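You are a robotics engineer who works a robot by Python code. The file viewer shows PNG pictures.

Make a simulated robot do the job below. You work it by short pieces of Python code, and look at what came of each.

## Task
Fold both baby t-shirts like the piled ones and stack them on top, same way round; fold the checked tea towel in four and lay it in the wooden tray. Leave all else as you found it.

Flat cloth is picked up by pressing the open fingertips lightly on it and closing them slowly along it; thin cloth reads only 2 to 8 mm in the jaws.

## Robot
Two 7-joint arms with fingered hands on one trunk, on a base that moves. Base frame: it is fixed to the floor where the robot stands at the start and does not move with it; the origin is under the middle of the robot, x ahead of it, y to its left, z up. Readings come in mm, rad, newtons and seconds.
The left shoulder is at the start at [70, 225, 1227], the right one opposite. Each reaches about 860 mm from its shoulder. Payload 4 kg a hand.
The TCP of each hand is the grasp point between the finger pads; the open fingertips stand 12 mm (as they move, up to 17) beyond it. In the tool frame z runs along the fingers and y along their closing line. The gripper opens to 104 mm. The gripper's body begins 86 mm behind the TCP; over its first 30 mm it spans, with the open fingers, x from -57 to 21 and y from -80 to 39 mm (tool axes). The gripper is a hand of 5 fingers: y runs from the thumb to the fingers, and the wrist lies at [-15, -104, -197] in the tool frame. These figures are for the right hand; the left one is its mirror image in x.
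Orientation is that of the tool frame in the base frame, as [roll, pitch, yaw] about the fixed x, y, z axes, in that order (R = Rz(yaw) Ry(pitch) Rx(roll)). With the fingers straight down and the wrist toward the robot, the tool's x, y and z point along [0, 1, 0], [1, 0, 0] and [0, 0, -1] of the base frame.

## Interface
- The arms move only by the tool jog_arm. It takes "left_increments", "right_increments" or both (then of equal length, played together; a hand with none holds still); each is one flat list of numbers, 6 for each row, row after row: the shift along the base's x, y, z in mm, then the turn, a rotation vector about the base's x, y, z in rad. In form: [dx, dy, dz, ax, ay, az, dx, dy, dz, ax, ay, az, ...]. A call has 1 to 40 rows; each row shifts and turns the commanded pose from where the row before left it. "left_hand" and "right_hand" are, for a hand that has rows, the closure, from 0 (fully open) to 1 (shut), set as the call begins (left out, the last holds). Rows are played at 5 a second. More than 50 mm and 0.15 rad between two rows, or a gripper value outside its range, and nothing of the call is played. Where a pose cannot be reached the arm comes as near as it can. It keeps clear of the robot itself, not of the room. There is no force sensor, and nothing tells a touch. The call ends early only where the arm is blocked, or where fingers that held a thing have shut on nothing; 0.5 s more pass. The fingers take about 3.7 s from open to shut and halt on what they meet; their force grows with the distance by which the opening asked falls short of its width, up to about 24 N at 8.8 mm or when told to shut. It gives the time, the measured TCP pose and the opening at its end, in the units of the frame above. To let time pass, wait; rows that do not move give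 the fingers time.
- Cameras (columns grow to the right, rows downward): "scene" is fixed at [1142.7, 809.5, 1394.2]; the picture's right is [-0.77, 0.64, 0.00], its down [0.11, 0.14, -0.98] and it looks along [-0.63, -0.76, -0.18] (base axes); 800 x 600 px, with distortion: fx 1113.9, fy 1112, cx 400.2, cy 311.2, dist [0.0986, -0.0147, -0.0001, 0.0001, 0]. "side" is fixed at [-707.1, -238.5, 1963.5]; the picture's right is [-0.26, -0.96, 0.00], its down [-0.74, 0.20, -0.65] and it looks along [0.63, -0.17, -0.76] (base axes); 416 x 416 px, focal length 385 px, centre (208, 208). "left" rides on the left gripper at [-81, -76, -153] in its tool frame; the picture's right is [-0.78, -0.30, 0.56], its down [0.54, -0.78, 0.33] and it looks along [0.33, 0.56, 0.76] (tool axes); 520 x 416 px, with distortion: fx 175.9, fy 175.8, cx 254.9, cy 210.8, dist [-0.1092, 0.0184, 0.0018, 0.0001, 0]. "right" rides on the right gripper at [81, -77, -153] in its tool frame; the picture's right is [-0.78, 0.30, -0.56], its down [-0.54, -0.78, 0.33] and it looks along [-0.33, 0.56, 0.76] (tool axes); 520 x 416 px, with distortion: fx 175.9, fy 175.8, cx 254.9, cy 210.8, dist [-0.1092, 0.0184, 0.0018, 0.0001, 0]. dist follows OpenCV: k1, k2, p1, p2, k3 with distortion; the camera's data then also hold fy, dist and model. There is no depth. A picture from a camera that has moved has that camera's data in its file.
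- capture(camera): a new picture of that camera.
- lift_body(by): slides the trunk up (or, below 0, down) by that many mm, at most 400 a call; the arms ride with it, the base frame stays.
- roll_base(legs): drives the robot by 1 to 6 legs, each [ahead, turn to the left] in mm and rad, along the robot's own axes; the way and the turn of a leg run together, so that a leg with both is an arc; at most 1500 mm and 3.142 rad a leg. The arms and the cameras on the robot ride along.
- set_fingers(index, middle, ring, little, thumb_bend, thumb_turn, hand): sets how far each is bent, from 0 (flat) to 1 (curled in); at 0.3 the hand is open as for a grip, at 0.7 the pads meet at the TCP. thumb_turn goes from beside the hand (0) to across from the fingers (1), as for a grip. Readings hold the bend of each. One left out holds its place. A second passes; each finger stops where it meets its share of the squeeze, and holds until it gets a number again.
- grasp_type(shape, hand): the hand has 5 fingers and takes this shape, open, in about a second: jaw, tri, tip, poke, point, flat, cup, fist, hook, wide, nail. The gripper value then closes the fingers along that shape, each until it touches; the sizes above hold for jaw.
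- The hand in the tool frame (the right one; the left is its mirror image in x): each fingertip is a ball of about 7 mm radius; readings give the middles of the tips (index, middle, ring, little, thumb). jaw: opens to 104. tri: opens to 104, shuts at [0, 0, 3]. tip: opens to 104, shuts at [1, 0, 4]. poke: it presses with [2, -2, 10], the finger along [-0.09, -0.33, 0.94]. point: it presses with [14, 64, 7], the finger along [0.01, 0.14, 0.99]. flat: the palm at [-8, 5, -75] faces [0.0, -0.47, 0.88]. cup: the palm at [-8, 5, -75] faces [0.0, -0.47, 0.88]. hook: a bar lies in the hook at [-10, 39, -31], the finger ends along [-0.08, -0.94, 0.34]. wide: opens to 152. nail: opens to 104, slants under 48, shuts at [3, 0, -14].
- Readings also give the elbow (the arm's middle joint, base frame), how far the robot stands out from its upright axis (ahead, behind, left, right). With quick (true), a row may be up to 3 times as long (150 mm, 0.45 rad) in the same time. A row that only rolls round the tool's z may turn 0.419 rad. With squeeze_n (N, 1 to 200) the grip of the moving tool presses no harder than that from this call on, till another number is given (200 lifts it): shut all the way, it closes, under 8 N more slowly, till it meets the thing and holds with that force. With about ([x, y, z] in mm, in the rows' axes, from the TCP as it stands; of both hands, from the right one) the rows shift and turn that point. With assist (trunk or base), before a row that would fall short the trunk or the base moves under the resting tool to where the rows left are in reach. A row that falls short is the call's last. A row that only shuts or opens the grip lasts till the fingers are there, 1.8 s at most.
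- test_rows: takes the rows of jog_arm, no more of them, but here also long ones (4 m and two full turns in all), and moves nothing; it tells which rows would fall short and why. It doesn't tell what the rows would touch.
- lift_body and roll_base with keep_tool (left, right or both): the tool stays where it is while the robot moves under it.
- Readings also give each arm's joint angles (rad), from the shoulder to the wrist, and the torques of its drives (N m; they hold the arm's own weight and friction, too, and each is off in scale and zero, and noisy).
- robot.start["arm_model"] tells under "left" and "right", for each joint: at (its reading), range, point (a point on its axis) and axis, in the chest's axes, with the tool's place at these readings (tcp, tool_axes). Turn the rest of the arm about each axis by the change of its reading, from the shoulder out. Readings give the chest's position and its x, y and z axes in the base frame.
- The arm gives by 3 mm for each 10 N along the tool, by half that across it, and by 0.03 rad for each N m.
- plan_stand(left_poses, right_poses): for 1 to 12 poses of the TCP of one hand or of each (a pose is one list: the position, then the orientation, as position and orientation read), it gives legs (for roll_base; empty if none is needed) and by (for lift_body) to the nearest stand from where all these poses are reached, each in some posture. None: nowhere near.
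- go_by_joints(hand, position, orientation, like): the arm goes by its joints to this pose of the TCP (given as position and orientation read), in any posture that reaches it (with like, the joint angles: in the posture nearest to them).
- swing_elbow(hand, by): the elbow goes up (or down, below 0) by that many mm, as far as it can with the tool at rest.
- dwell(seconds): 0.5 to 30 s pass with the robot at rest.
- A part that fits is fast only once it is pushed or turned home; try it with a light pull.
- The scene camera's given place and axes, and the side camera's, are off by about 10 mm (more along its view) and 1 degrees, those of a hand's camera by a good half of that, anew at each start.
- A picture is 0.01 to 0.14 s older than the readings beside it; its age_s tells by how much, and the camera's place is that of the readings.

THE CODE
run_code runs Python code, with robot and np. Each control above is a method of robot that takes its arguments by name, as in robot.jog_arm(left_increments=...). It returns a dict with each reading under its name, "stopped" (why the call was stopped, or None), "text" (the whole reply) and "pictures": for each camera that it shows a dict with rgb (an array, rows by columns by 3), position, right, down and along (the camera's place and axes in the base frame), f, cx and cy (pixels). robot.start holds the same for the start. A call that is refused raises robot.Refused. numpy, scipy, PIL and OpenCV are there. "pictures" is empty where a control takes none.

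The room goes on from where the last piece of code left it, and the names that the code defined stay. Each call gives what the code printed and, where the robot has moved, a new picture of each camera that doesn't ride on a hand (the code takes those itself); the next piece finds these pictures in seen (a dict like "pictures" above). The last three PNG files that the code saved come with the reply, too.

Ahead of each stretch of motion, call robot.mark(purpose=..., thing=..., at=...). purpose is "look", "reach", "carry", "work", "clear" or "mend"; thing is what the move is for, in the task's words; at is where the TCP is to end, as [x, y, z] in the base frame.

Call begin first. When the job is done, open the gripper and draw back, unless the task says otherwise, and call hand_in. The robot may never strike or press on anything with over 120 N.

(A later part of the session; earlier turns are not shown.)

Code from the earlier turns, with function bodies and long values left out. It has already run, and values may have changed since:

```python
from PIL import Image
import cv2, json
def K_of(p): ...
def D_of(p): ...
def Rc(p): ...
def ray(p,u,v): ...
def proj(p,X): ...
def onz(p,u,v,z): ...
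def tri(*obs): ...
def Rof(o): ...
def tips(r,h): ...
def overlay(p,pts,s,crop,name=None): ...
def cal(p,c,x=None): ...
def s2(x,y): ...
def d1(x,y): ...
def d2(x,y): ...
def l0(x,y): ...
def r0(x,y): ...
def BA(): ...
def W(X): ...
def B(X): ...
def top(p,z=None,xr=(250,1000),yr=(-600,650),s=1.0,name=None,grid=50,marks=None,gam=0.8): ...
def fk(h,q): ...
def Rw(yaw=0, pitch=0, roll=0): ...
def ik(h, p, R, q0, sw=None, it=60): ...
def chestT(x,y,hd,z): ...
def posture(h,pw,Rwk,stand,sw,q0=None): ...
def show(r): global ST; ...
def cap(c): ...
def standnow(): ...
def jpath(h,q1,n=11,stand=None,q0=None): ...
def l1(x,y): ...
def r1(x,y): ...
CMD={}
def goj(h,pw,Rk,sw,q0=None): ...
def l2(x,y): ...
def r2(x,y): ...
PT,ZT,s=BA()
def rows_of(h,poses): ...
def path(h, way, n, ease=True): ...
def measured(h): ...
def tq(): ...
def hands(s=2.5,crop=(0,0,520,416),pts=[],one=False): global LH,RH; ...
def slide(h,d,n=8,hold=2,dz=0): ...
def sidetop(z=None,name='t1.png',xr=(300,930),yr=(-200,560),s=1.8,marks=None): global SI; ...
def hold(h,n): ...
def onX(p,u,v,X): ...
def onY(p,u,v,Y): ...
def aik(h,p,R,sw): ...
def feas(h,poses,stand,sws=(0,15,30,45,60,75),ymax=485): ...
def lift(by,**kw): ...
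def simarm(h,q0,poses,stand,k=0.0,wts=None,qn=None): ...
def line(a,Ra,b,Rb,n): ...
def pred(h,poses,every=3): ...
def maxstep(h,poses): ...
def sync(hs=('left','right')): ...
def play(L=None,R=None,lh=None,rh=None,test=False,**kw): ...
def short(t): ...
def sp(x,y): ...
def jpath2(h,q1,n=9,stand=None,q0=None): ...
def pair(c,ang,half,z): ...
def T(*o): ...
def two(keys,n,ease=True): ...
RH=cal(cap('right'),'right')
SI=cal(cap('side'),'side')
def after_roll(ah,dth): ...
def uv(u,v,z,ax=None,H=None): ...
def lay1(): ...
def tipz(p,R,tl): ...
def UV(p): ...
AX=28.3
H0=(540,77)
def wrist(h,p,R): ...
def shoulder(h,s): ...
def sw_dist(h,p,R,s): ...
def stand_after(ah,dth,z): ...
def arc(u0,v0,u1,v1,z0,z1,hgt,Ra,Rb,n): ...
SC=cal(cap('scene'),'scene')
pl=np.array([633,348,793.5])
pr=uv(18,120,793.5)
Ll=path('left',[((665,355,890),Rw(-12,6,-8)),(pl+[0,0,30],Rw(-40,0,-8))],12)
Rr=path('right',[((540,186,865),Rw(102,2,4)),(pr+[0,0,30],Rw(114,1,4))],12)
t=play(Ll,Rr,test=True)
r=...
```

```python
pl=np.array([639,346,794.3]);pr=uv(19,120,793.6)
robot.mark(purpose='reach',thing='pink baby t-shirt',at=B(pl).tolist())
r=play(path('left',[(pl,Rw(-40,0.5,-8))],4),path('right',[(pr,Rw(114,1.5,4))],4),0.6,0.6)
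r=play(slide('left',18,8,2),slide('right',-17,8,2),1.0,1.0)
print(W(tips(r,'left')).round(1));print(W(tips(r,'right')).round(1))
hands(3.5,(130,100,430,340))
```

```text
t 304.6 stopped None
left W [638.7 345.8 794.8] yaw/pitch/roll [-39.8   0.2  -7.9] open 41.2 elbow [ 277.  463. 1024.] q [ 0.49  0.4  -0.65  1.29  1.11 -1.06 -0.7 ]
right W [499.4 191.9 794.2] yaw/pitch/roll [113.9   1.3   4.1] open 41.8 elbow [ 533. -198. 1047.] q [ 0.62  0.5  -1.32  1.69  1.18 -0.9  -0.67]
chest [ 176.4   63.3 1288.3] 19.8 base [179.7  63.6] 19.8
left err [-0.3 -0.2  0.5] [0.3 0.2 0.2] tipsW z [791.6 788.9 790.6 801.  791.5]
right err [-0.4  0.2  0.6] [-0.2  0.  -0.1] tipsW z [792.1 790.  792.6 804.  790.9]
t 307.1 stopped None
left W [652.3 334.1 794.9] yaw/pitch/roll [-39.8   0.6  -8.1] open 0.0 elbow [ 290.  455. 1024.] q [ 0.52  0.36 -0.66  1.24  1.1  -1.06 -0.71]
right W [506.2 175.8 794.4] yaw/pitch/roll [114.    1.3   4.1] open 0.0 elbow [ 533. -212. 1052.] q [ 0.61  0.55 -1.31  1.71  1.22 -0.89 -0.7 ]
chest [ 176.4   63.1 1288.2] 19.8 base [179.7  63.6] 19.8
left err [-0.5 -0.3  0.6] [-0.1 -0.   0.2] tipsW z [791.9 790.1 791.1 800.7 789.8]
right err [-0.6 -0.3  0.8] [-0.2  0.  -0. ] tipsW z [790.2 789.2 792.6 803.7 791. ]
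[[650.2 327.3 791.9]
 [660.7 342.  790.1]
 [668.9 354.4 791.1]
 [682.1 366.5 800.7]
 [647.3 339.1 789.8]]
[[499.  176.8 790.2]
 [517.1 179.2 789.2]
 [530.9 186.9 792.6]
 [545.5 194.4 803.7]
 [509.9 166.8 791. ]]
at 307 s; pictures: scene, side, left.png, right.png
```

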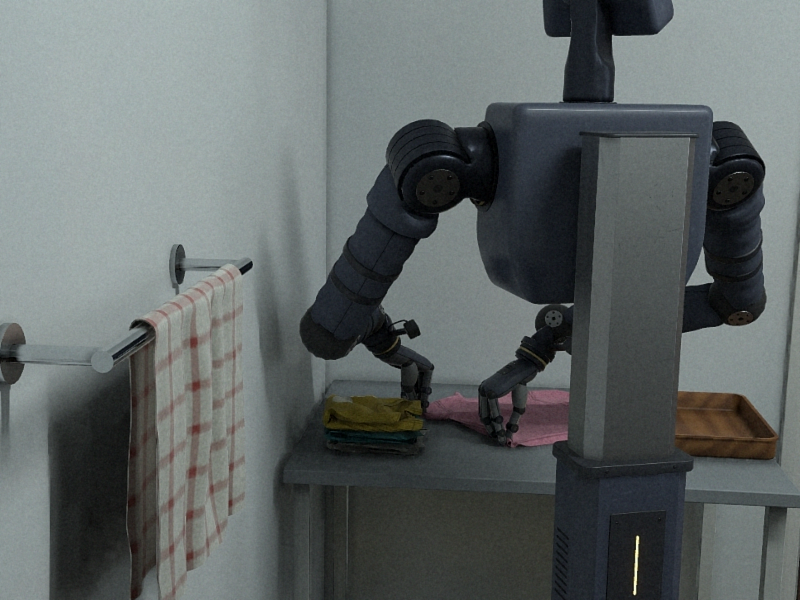

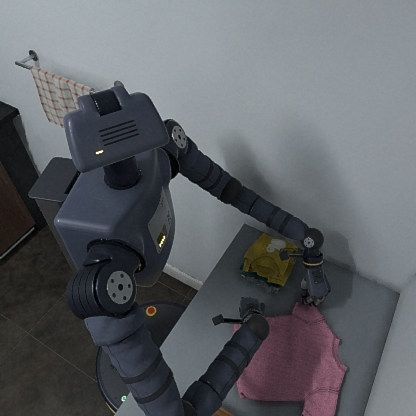

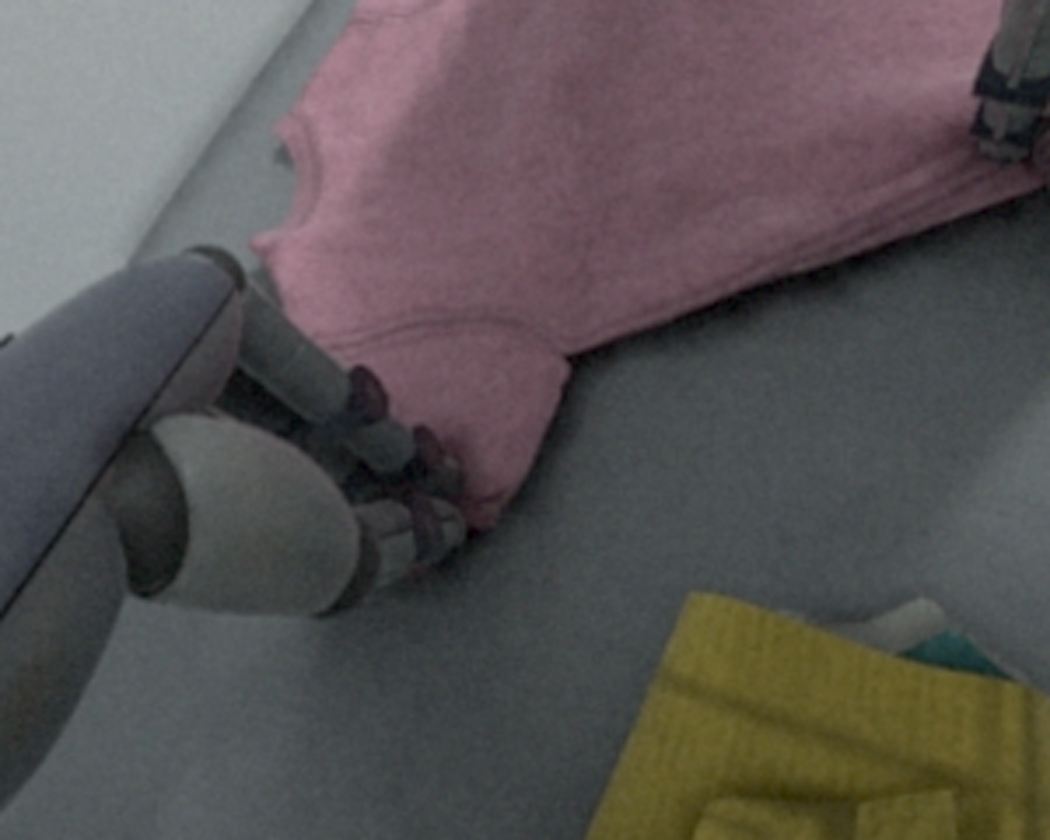

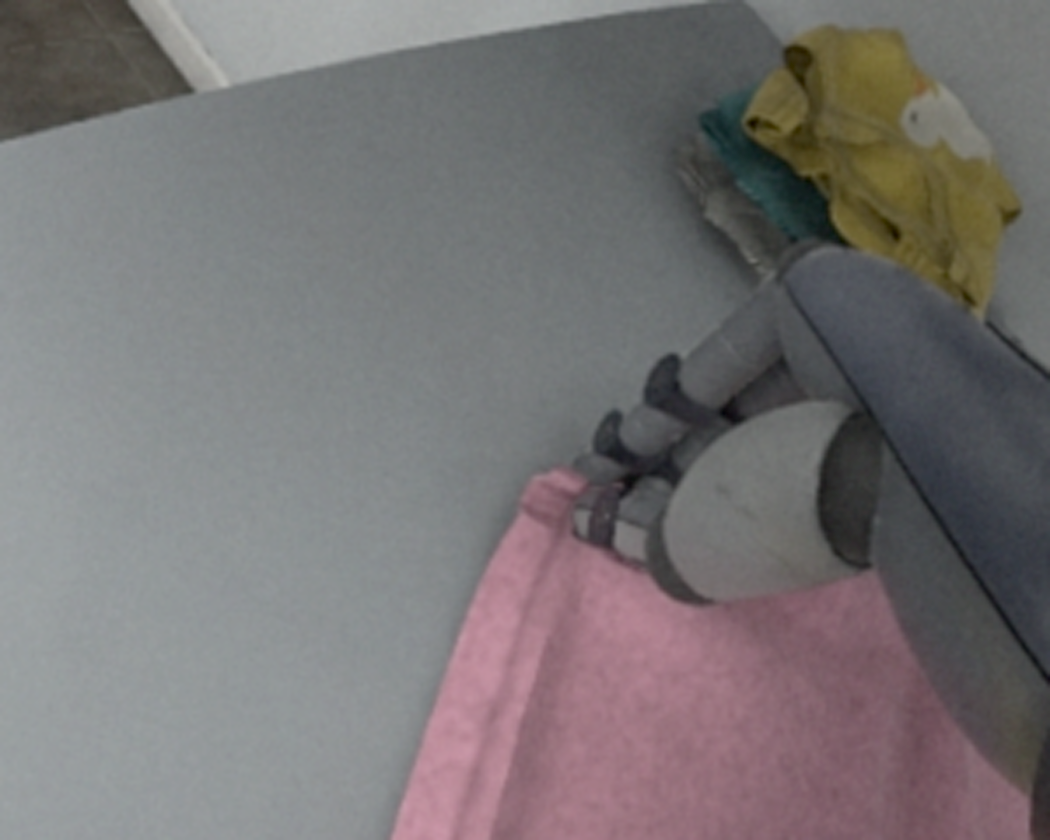

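```python
ul,vl=UV(CMD['left'][0]);ur,vr=UV(CMD['right'][0]);print(ul,vl,ur,vr)
AL=arc(ul,vl,226,-16,794.3,808,82,Rw(-40,0.5,-8),Rw(-42,2,-12),16)
AR=arc(ur,vr,17,40,793.6,806,26,Rw(114,1.5,4),Rw(116,22,3),16)
print(maxstep('left',AL),maxstep('right',AR));pred('left',AL,4)
t=play(AL,AR,test=True)
robot.mark(purpose='work',thing='pink baby t-shirt',at=B(AL[-1][0]).tolist())
if 'every row is in reach' in t:
    r=play(AL[:7],AR[:7],1.0,1.0)
    hands(2.2);sidetop(xr=(430,930),yr=(-120,420),s=2.0)
```

```text
221.4 173.2 17.7 103.0
(np.float64(19.9), np.float64(0.006)) (np.float64(6.9), np.float64(0.028))
    left 3 [667. 311. 846.] E [ 307.  455. 1033.] [ 0.58  0.34 -0.67  1.34  1.07 -1.15 -0.58]
    left 7 [701. 253. 883.] E [ 349.  427. 1045.] [ 0.68  0.22 -0.71  1.29  1.02 -1.19 -0.47]
    left 11 [734. 194. 854.] E [ 384.  377. 1052.] [ 0.73  0.04 -0.75  1.03  1.   -1.08 -0.53]
    left 15 [747. 170. 808.] E [ 403.  340. 1062.] [ 0.76 -0.08 -0.75  0.74  1.04 -0.96 -0.7 ]
every row is in reach
left fingertips at the last pose, as now bent (base frame): [[-416.0, -637.0, 806.0], [-414.0, -656.0, 802.0], [-412.0, -671.0, 803.0], [-413.0, -688.0, 811.0], [-406.0, -644.0, 804.0]]
right fingertips at the last pose, as now bent (base frame): [[-290.0, -456.0, 803.0], [-298.0, -468.0, 801.0], [-307.0, -487.0, 804.0], [-315.0, -501.0, 815.0], [-304.0, -457.0, 800.0]]
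t 309.6 stopped None
left W [691.2 268.9 879.9] yaw/pitch/roll [-40.7   1.   -9.9] open 0.0 elbow [ 337.  437. 1042.] q [ 0.65  0.26 -0.7   1.33  1.03 -1.2  -0.48]
right W [519.  153.3 824.5] yaw/pitch/roll [114.7  10.1   3.7] open 0.0 elbow [ 526. -254. 1066.] q [ 0.58  0.68 -1.22  1.77  1.47 -0.84 -0.94]
chest [ 177.2   63.1 1288.2] 19.8 base [179.7  63.6] 19.8
left err [ 0.1 -0.5  0.3] [-0.1  0.2  0.2] tipsW z [877.5 873.9 875.2 884.3 876.5]
right err [ 0.7 -0.5  0.4] [-0.1  0.  -0.1] tipsW z [820.7 819.4 823.2 834.2 819.9]
at 310 s; pictures: scene, side, left.png, right.png, t1.png
```

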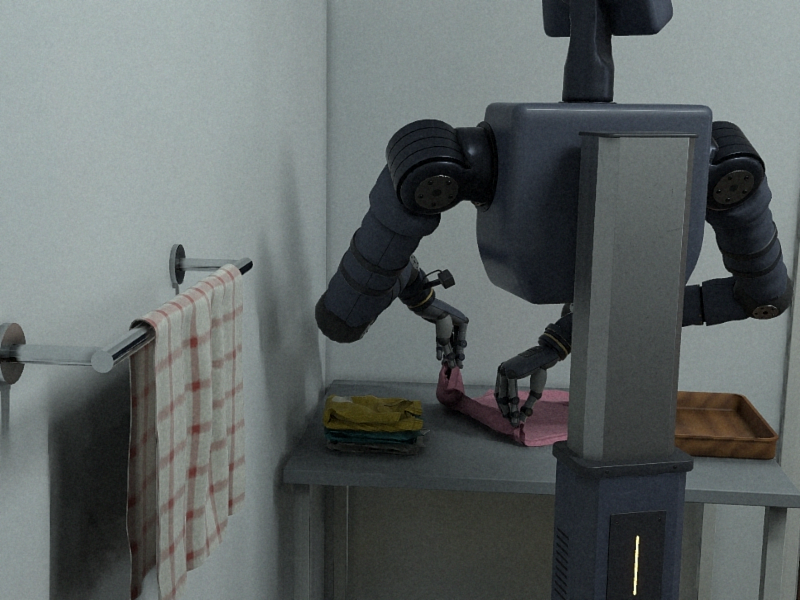

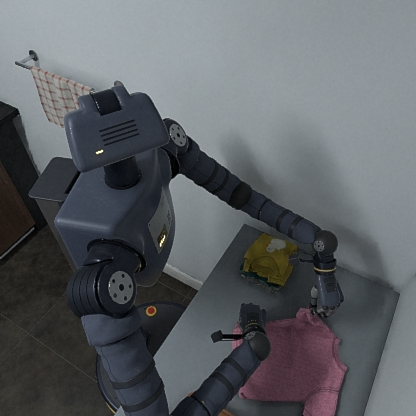

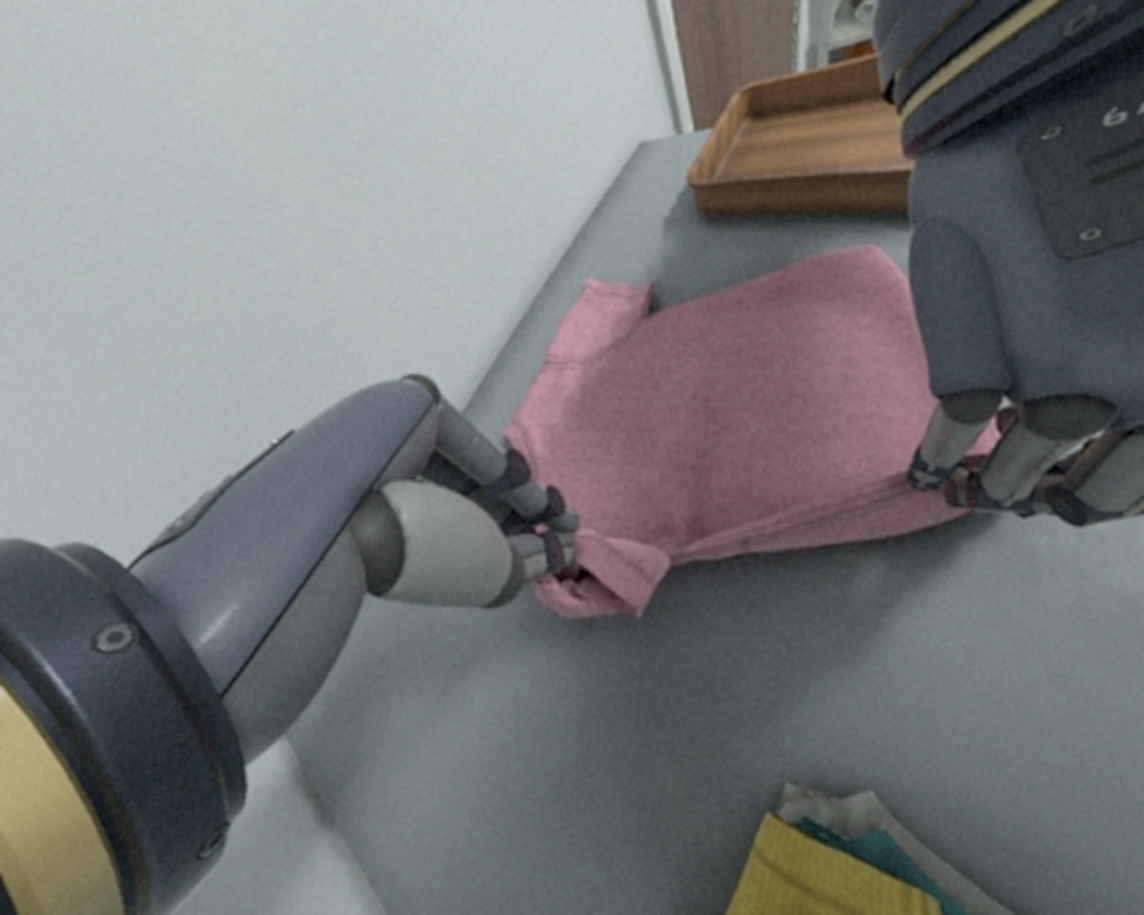

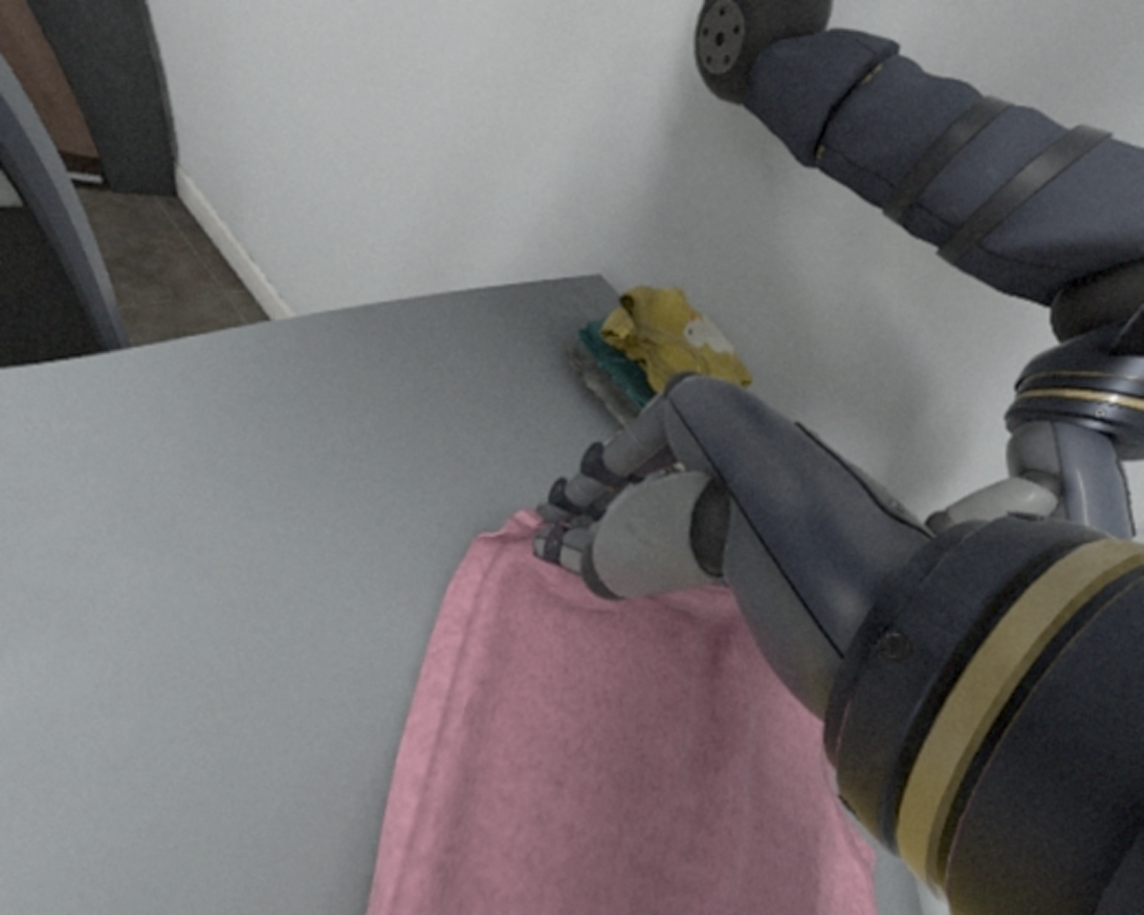

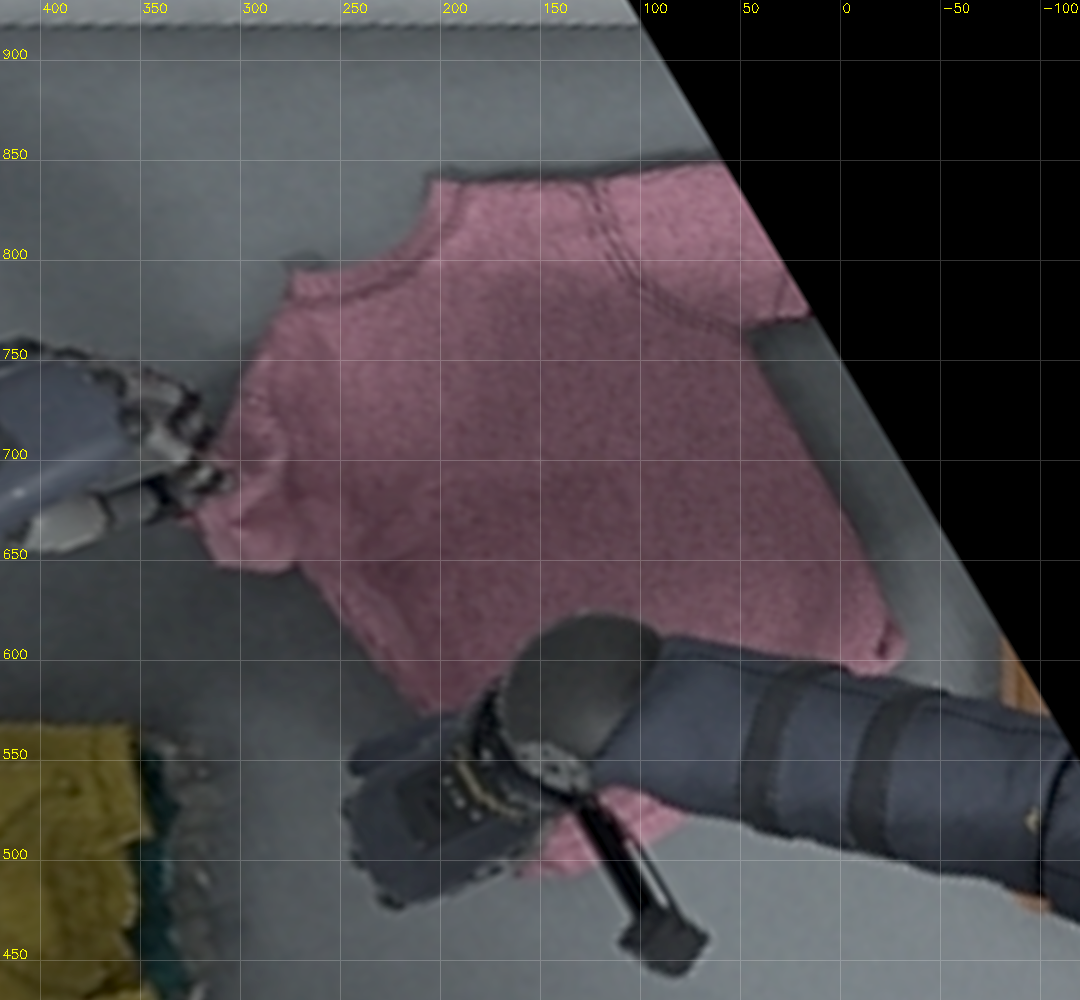

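```python
AL=path('left',[(uv(226,52,890),Rw(-41,2,-11)),(uv(226,0,864),Rw(-41,3,-11)),(uv(225,-30,822),Rw(-41,4,-11))],9)
AR=path('right',[(uv(17,58,825),Rw(115,16,3.5)),(uv(17,40,810),Rw(116,22,3))],9)
t=play(AL,AR,test=True)
if 'every row is in reach' in t:
    r=play(AL,AR,1.0,1.0)
    hands(2.2);sidetop(xr=(430,930),yr=(-120,420),s=2.0,marks=[uv(u,v,0) for u in (0,100,200,300) for v in (72,-72)])
```

```text
every row is in reach
left fingertips at the last pose, as now bent (base frame): [[-431.0, -632.0, 820.0], [-427.0, -651.0, 816.0], [-425.0, -666.0, 817.0], [-425.0, -683.0, 826.0], [-419.0, -639.0, 819.0]]
right fingertips at the last pose, as now bent (base frame): [[-290.0, -456.0, 807.0], [-298.0, -468.0, 805.0], [-307.0, -486.0, 808.0], [-315.0, -501.0, 820.0], [-304.0, -457.0, 804.0]]
t 312.1 stopped None
left W [751.9 157.7 822.7] yaw/pitch/roll [-41.    3.8 -11.2] open 0.0 elbow [ 402.  351. 1063.] q [ 0.78 -0.05 -0.86  0.82  1.09 -0.9  -0.6 ]
right W [536.  120.2 810.1] yaw/pitch/roll [115.8  22.1   2.9] open 0.0 elbow [ 500. -282. 1061.] q [ 0.44  0.74 -1.08  1.62  1.89 -0.86 -1.47]
chest [ 176.7   63.6 1288. ] 19.8 base [179.7  63.6] 19.8
left err [-0.4  0.4  0.7] [-0.   0.3 -0. ] tipsW z [820.7 816.5 817.4 826.2 818.9]
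right err [ 0.  -0.1  0.1] [ 0.1 -0.  -0.2] tipsW z [807.3 805.4 809.  820.  803.8]
at 312 s; pictures: scene, side, left.png, right.png, t1.png
```

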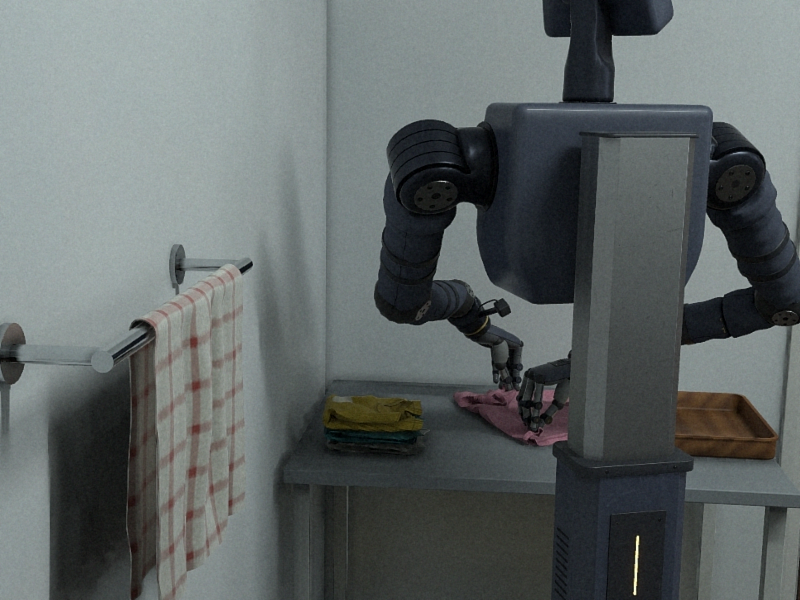

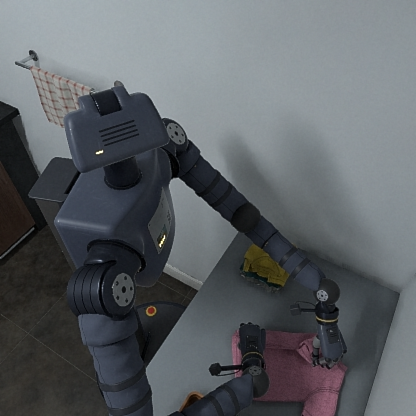

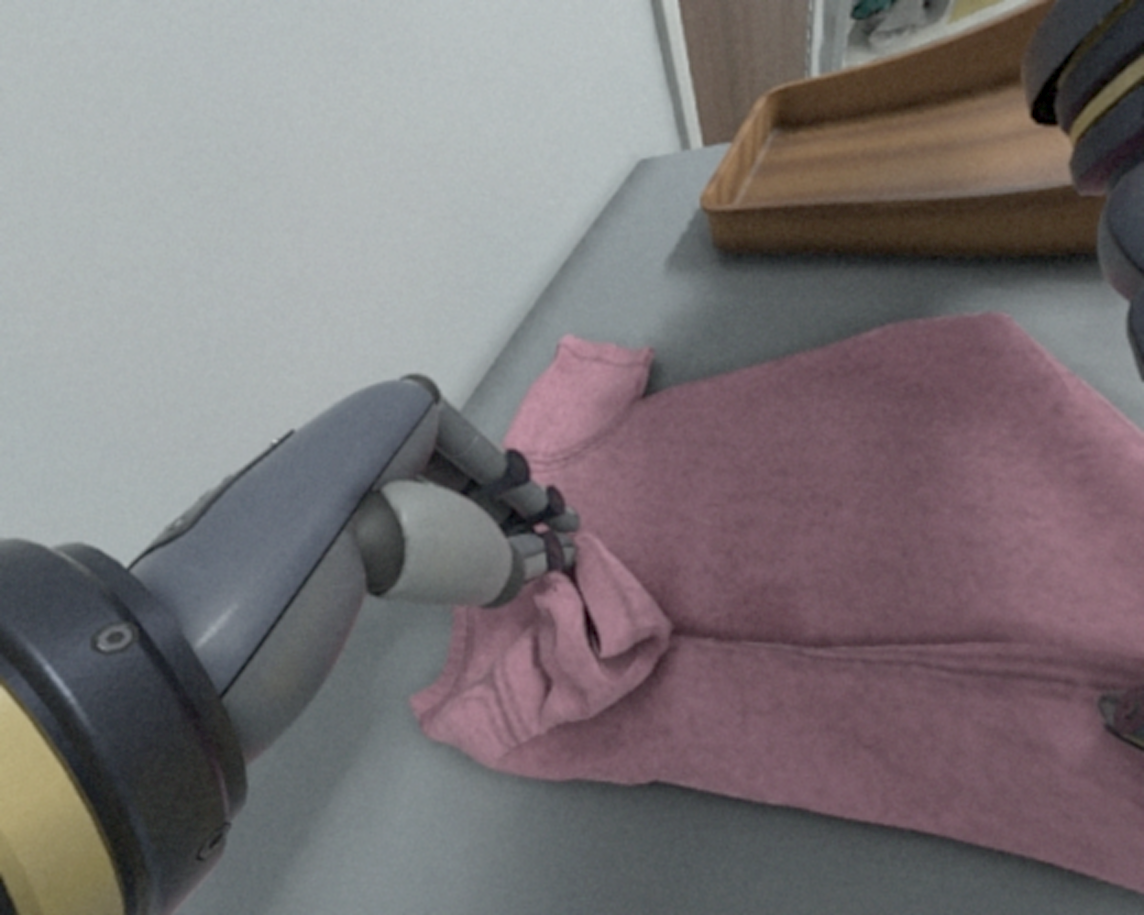

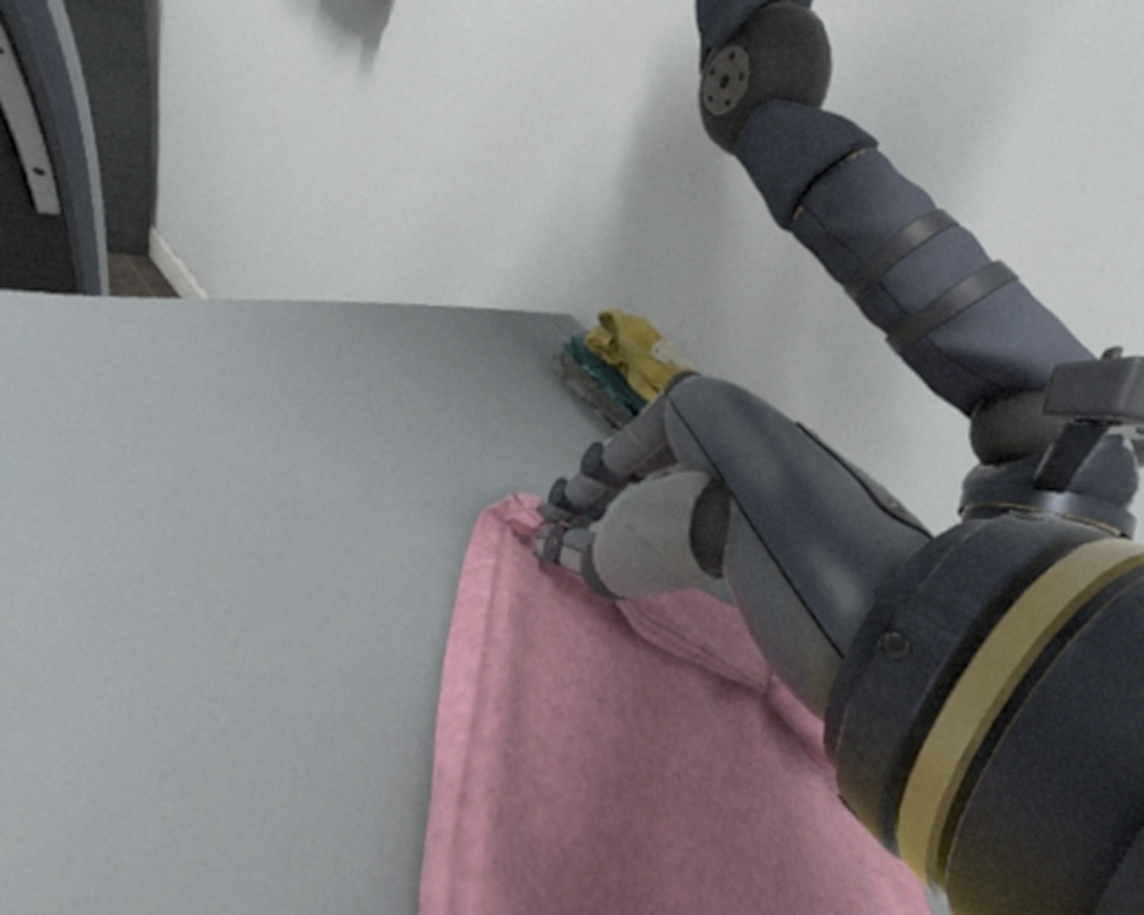

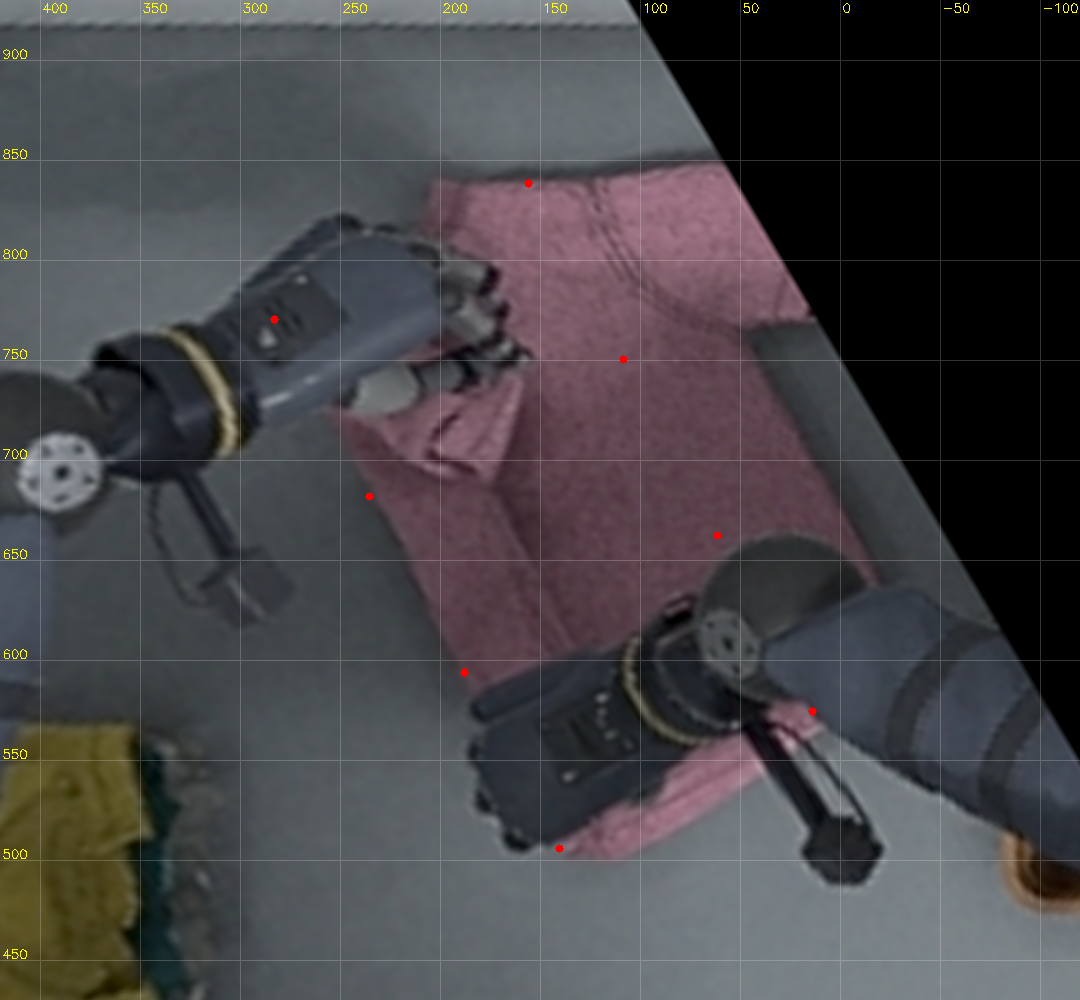

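```python
overlay(LH,[],7,(175,210,330,370),'a.png')
def topuv(p,z,ur=(-30,350),vr=(-220,220),s=2.5,name='a.png',marks=[],gam=.75):
    us=np.arange(ur[1],ur[0],-1/s);vs=np.arange(vr[1],vr[0],-1/s)
    V,U=np.meshgrid(vs,us);a=np.radians(AX)
    Q=B(np.stack([H0[0]+U.ravel()*np.cos(a)-V.ravel()*np.sin(a),H0[1]+U.ravel()*np.sin(a)+V.ravel()*np.cos(a),np.full(U.size,z)],1))
    c=(Q-np.array(p['position']))@Rc(p).T
    x=c[:,0]/c[:,2];y=c[:,1]/c[:,2];r2=x*x+y*y;k=D_of(p);g=1+k[0]*r2+k[1]*r2*r2
    xd=x*g+2*k[2]*x*y+k[3]*(r2+2*x*x);yd=y*g+k[2]*(r2+2*y*y)+2*k[3]*x*y
    u=p['f']*xd+p['cx'];v=p.get('fy',p['f'])*yd+p['cy'];u[(c[:,2]<1)|(r2>(7 if p['f']<200 else 1.5))]=-10
    im=cv2.remap(np.asarray(p['rgb']),u.reshape(U.shape).astype(np.float32),v.reshape(U.shape).astype(np.float32),cv2.INTER_CUBIC)
    im=np.clip((im/255.)**gam*255,0,255).astype(np.uint8);o=im.copy()
    gu=range(int(np.ceil(ur[0]/50))*50,ur[1],50);gv=range(int(np.ceil(vr[0]/50))*50,vr[1],50)
    for g_ in gu: cv2.line(o,(0,int((ur[1]-g_)*s)),(im.shape[1],int((ur[1]-g_)*s)),(255,255,255),1)
    for g_ in gv: cv2.line(o,(int((vr[1]-g_)*s),0),(int((vr[1]-g_)*s),im.shape[0]),(255,255,255),1)
    im=cv2.addWeighted(im,.75,o,.25,0)
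    for g_ in gu: cv2.putText(im,str(g_),(2,int((ur[1]-g_)*s)-2),0,.45,(255,255,0),1)
    for g_ in gv: cv2.putText(im,str(g_),(int((vr[1]-g_)*s)+2,12),0,.45,(255,255,0),1)
    for m in marks: cv2.circle(im,(int((vr[1]-m[1])*s),int((ur[1]-m[0])*s)),4,(255,0,0),-1)
    if name: Image.fromarray(im).save(name)
    return im
topuv(LH,ZT+12,name='b.png');topuv(SI,ZT+12,name='c.png');
```

```text
at 312 s; pictures: a.png, b.png, c.png
```

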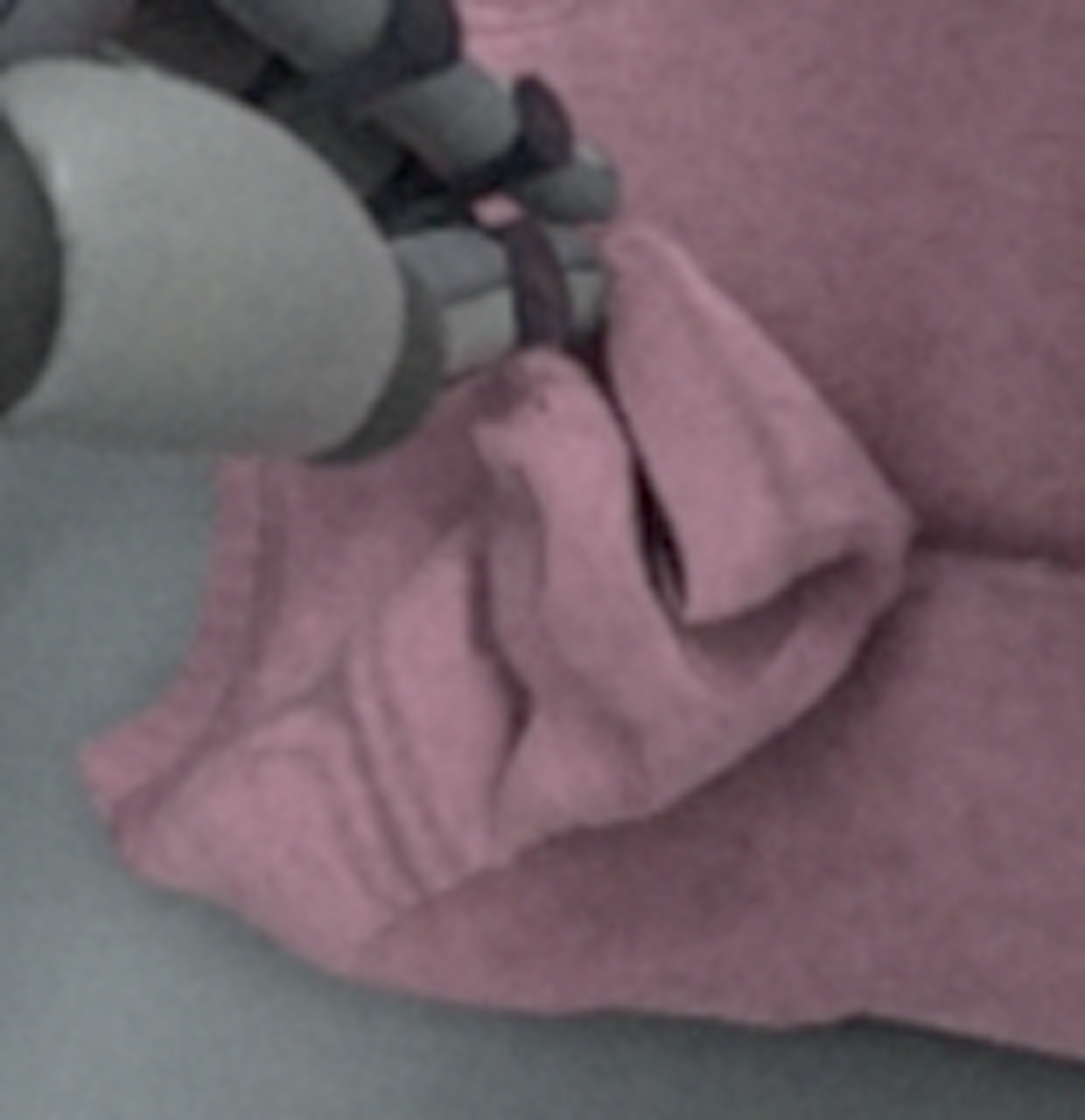

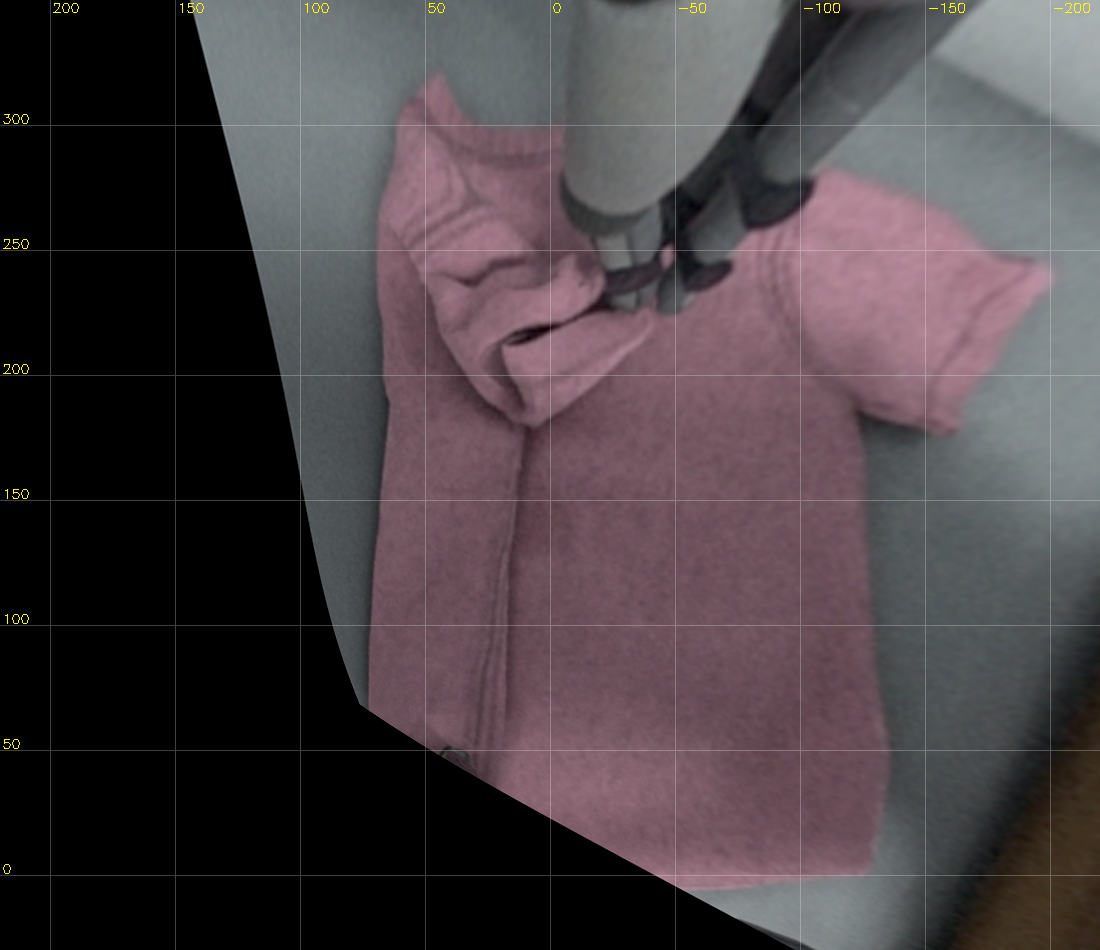

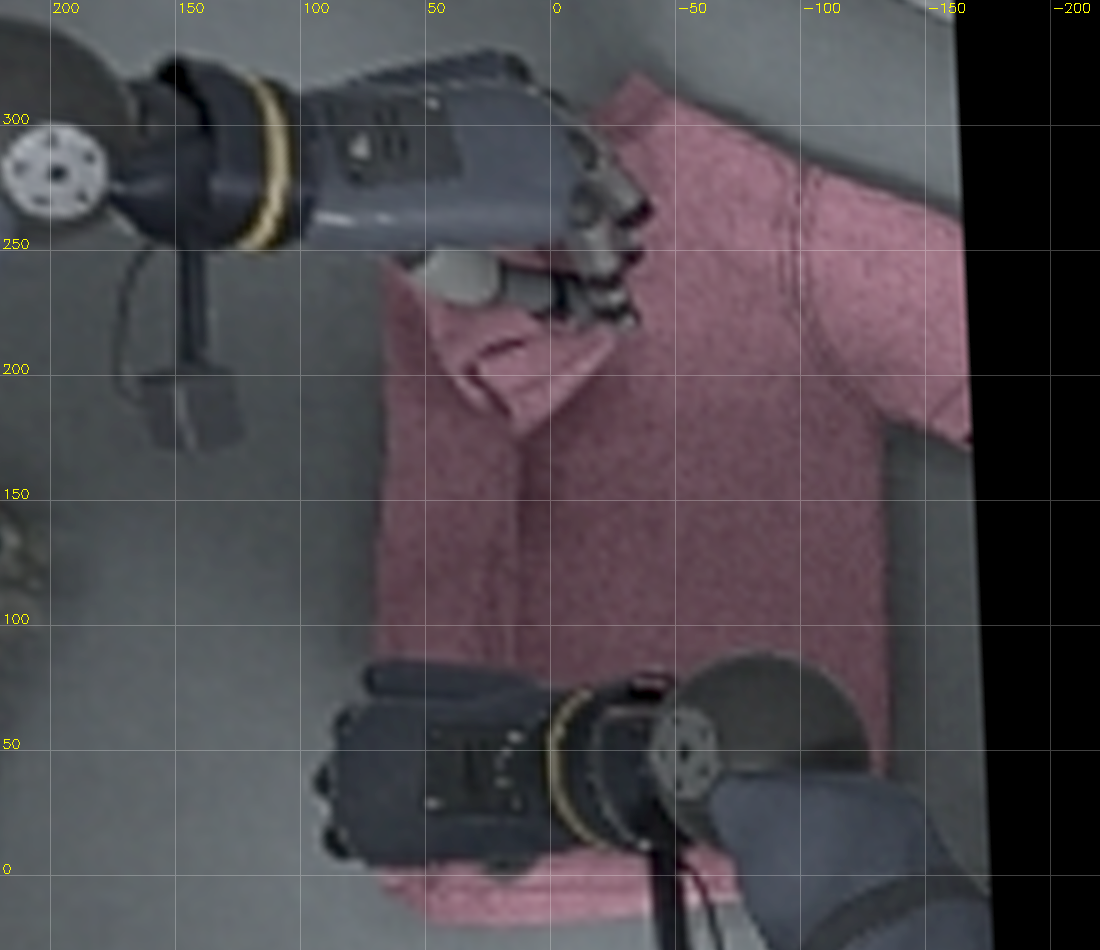

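```python
AL=path('left',[(uv(225,-31,812),Rw(-41,4,-10),2),(uv(228,-42,811),Rw(-41,4,-9),7),(uv(229,-46,822),Rw(-41,6,-9),10),(uv(232,-30,858),Rw(-40,8,-9),14)],14,ease=False)
AR=path('right',[(uv(17,36,805),Rw(116,15,3),2),(uv(17,20,803),Rw(116,2,4),7),(uv(17,2,804),Rw(116,0,4),10),(uv(25,-15,848),Rw(114,2,4),14)],14,ease=False)
t=play(AL,AR,test=True)
robot.mark(purpose='clear',thing='pink baby t-shirt',at=B(AL[-1][0]).tolist())
if 'every row is in reach' in t:
    r=play(AL,AR,0.65,0.65)
    hands(2.2);SI=cal(cap('side'),'side');topuv(SI,ZT+10,name='c.png')
```

```text
every row is in reach
left fingertips at the last pose, as now bent (base frame): [[-433.0, -639.0, 856.0], [-429.0, -658.0, 853.0], [-426.0, -673.0, 854.0], [-426.0, -689.0, 864.0], [-421.0, -646.0, 854.0]]
right fingertips at the last pose, as now bent (base frame): [[-346.0, -447.0, 844.0], [-355.0, -459.0, 843.0], [-364.0, -477.0, 846.0], [-368.0, -494.0, 857.0], [-360.0, -447.0, 845.0]]
t 315.5 stopped None
left W [758.1 160.6 858.3] yaw/pitch/roll [-40.    7.8  -8.9] open 37.4 elbow [ 405.  399. 1083.] q [ 0.87  0.09 -1.12  1.01  1.25 -0.76 -0.42]
right W [569.3  75.4 848.1] yaw/pitch/roll [113.8   2.1   3.9] open 37.4 elbow [ 536. -299. 1111.] q [ 0.66  0.86 -1.2   1.84  1.52 -0.95 -0.94]
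chest [ 177.    63.1 1288.3] 19.8 base [179.7  63.6] 19.8
left err [-0.4  0.1  0.3] [ 0.2  0.1 -0. ] tipsW z [858.6 855.9 857.5 867.9 851.2]
right err [ 0.2 -0.2  0.1] [ 0.1 -0.1 -0.2] tipsW z [845.8 844.3 847.9 858.6 844.2]
at 316 s; pictures: scene, side, left.png, right.png, c.png
```

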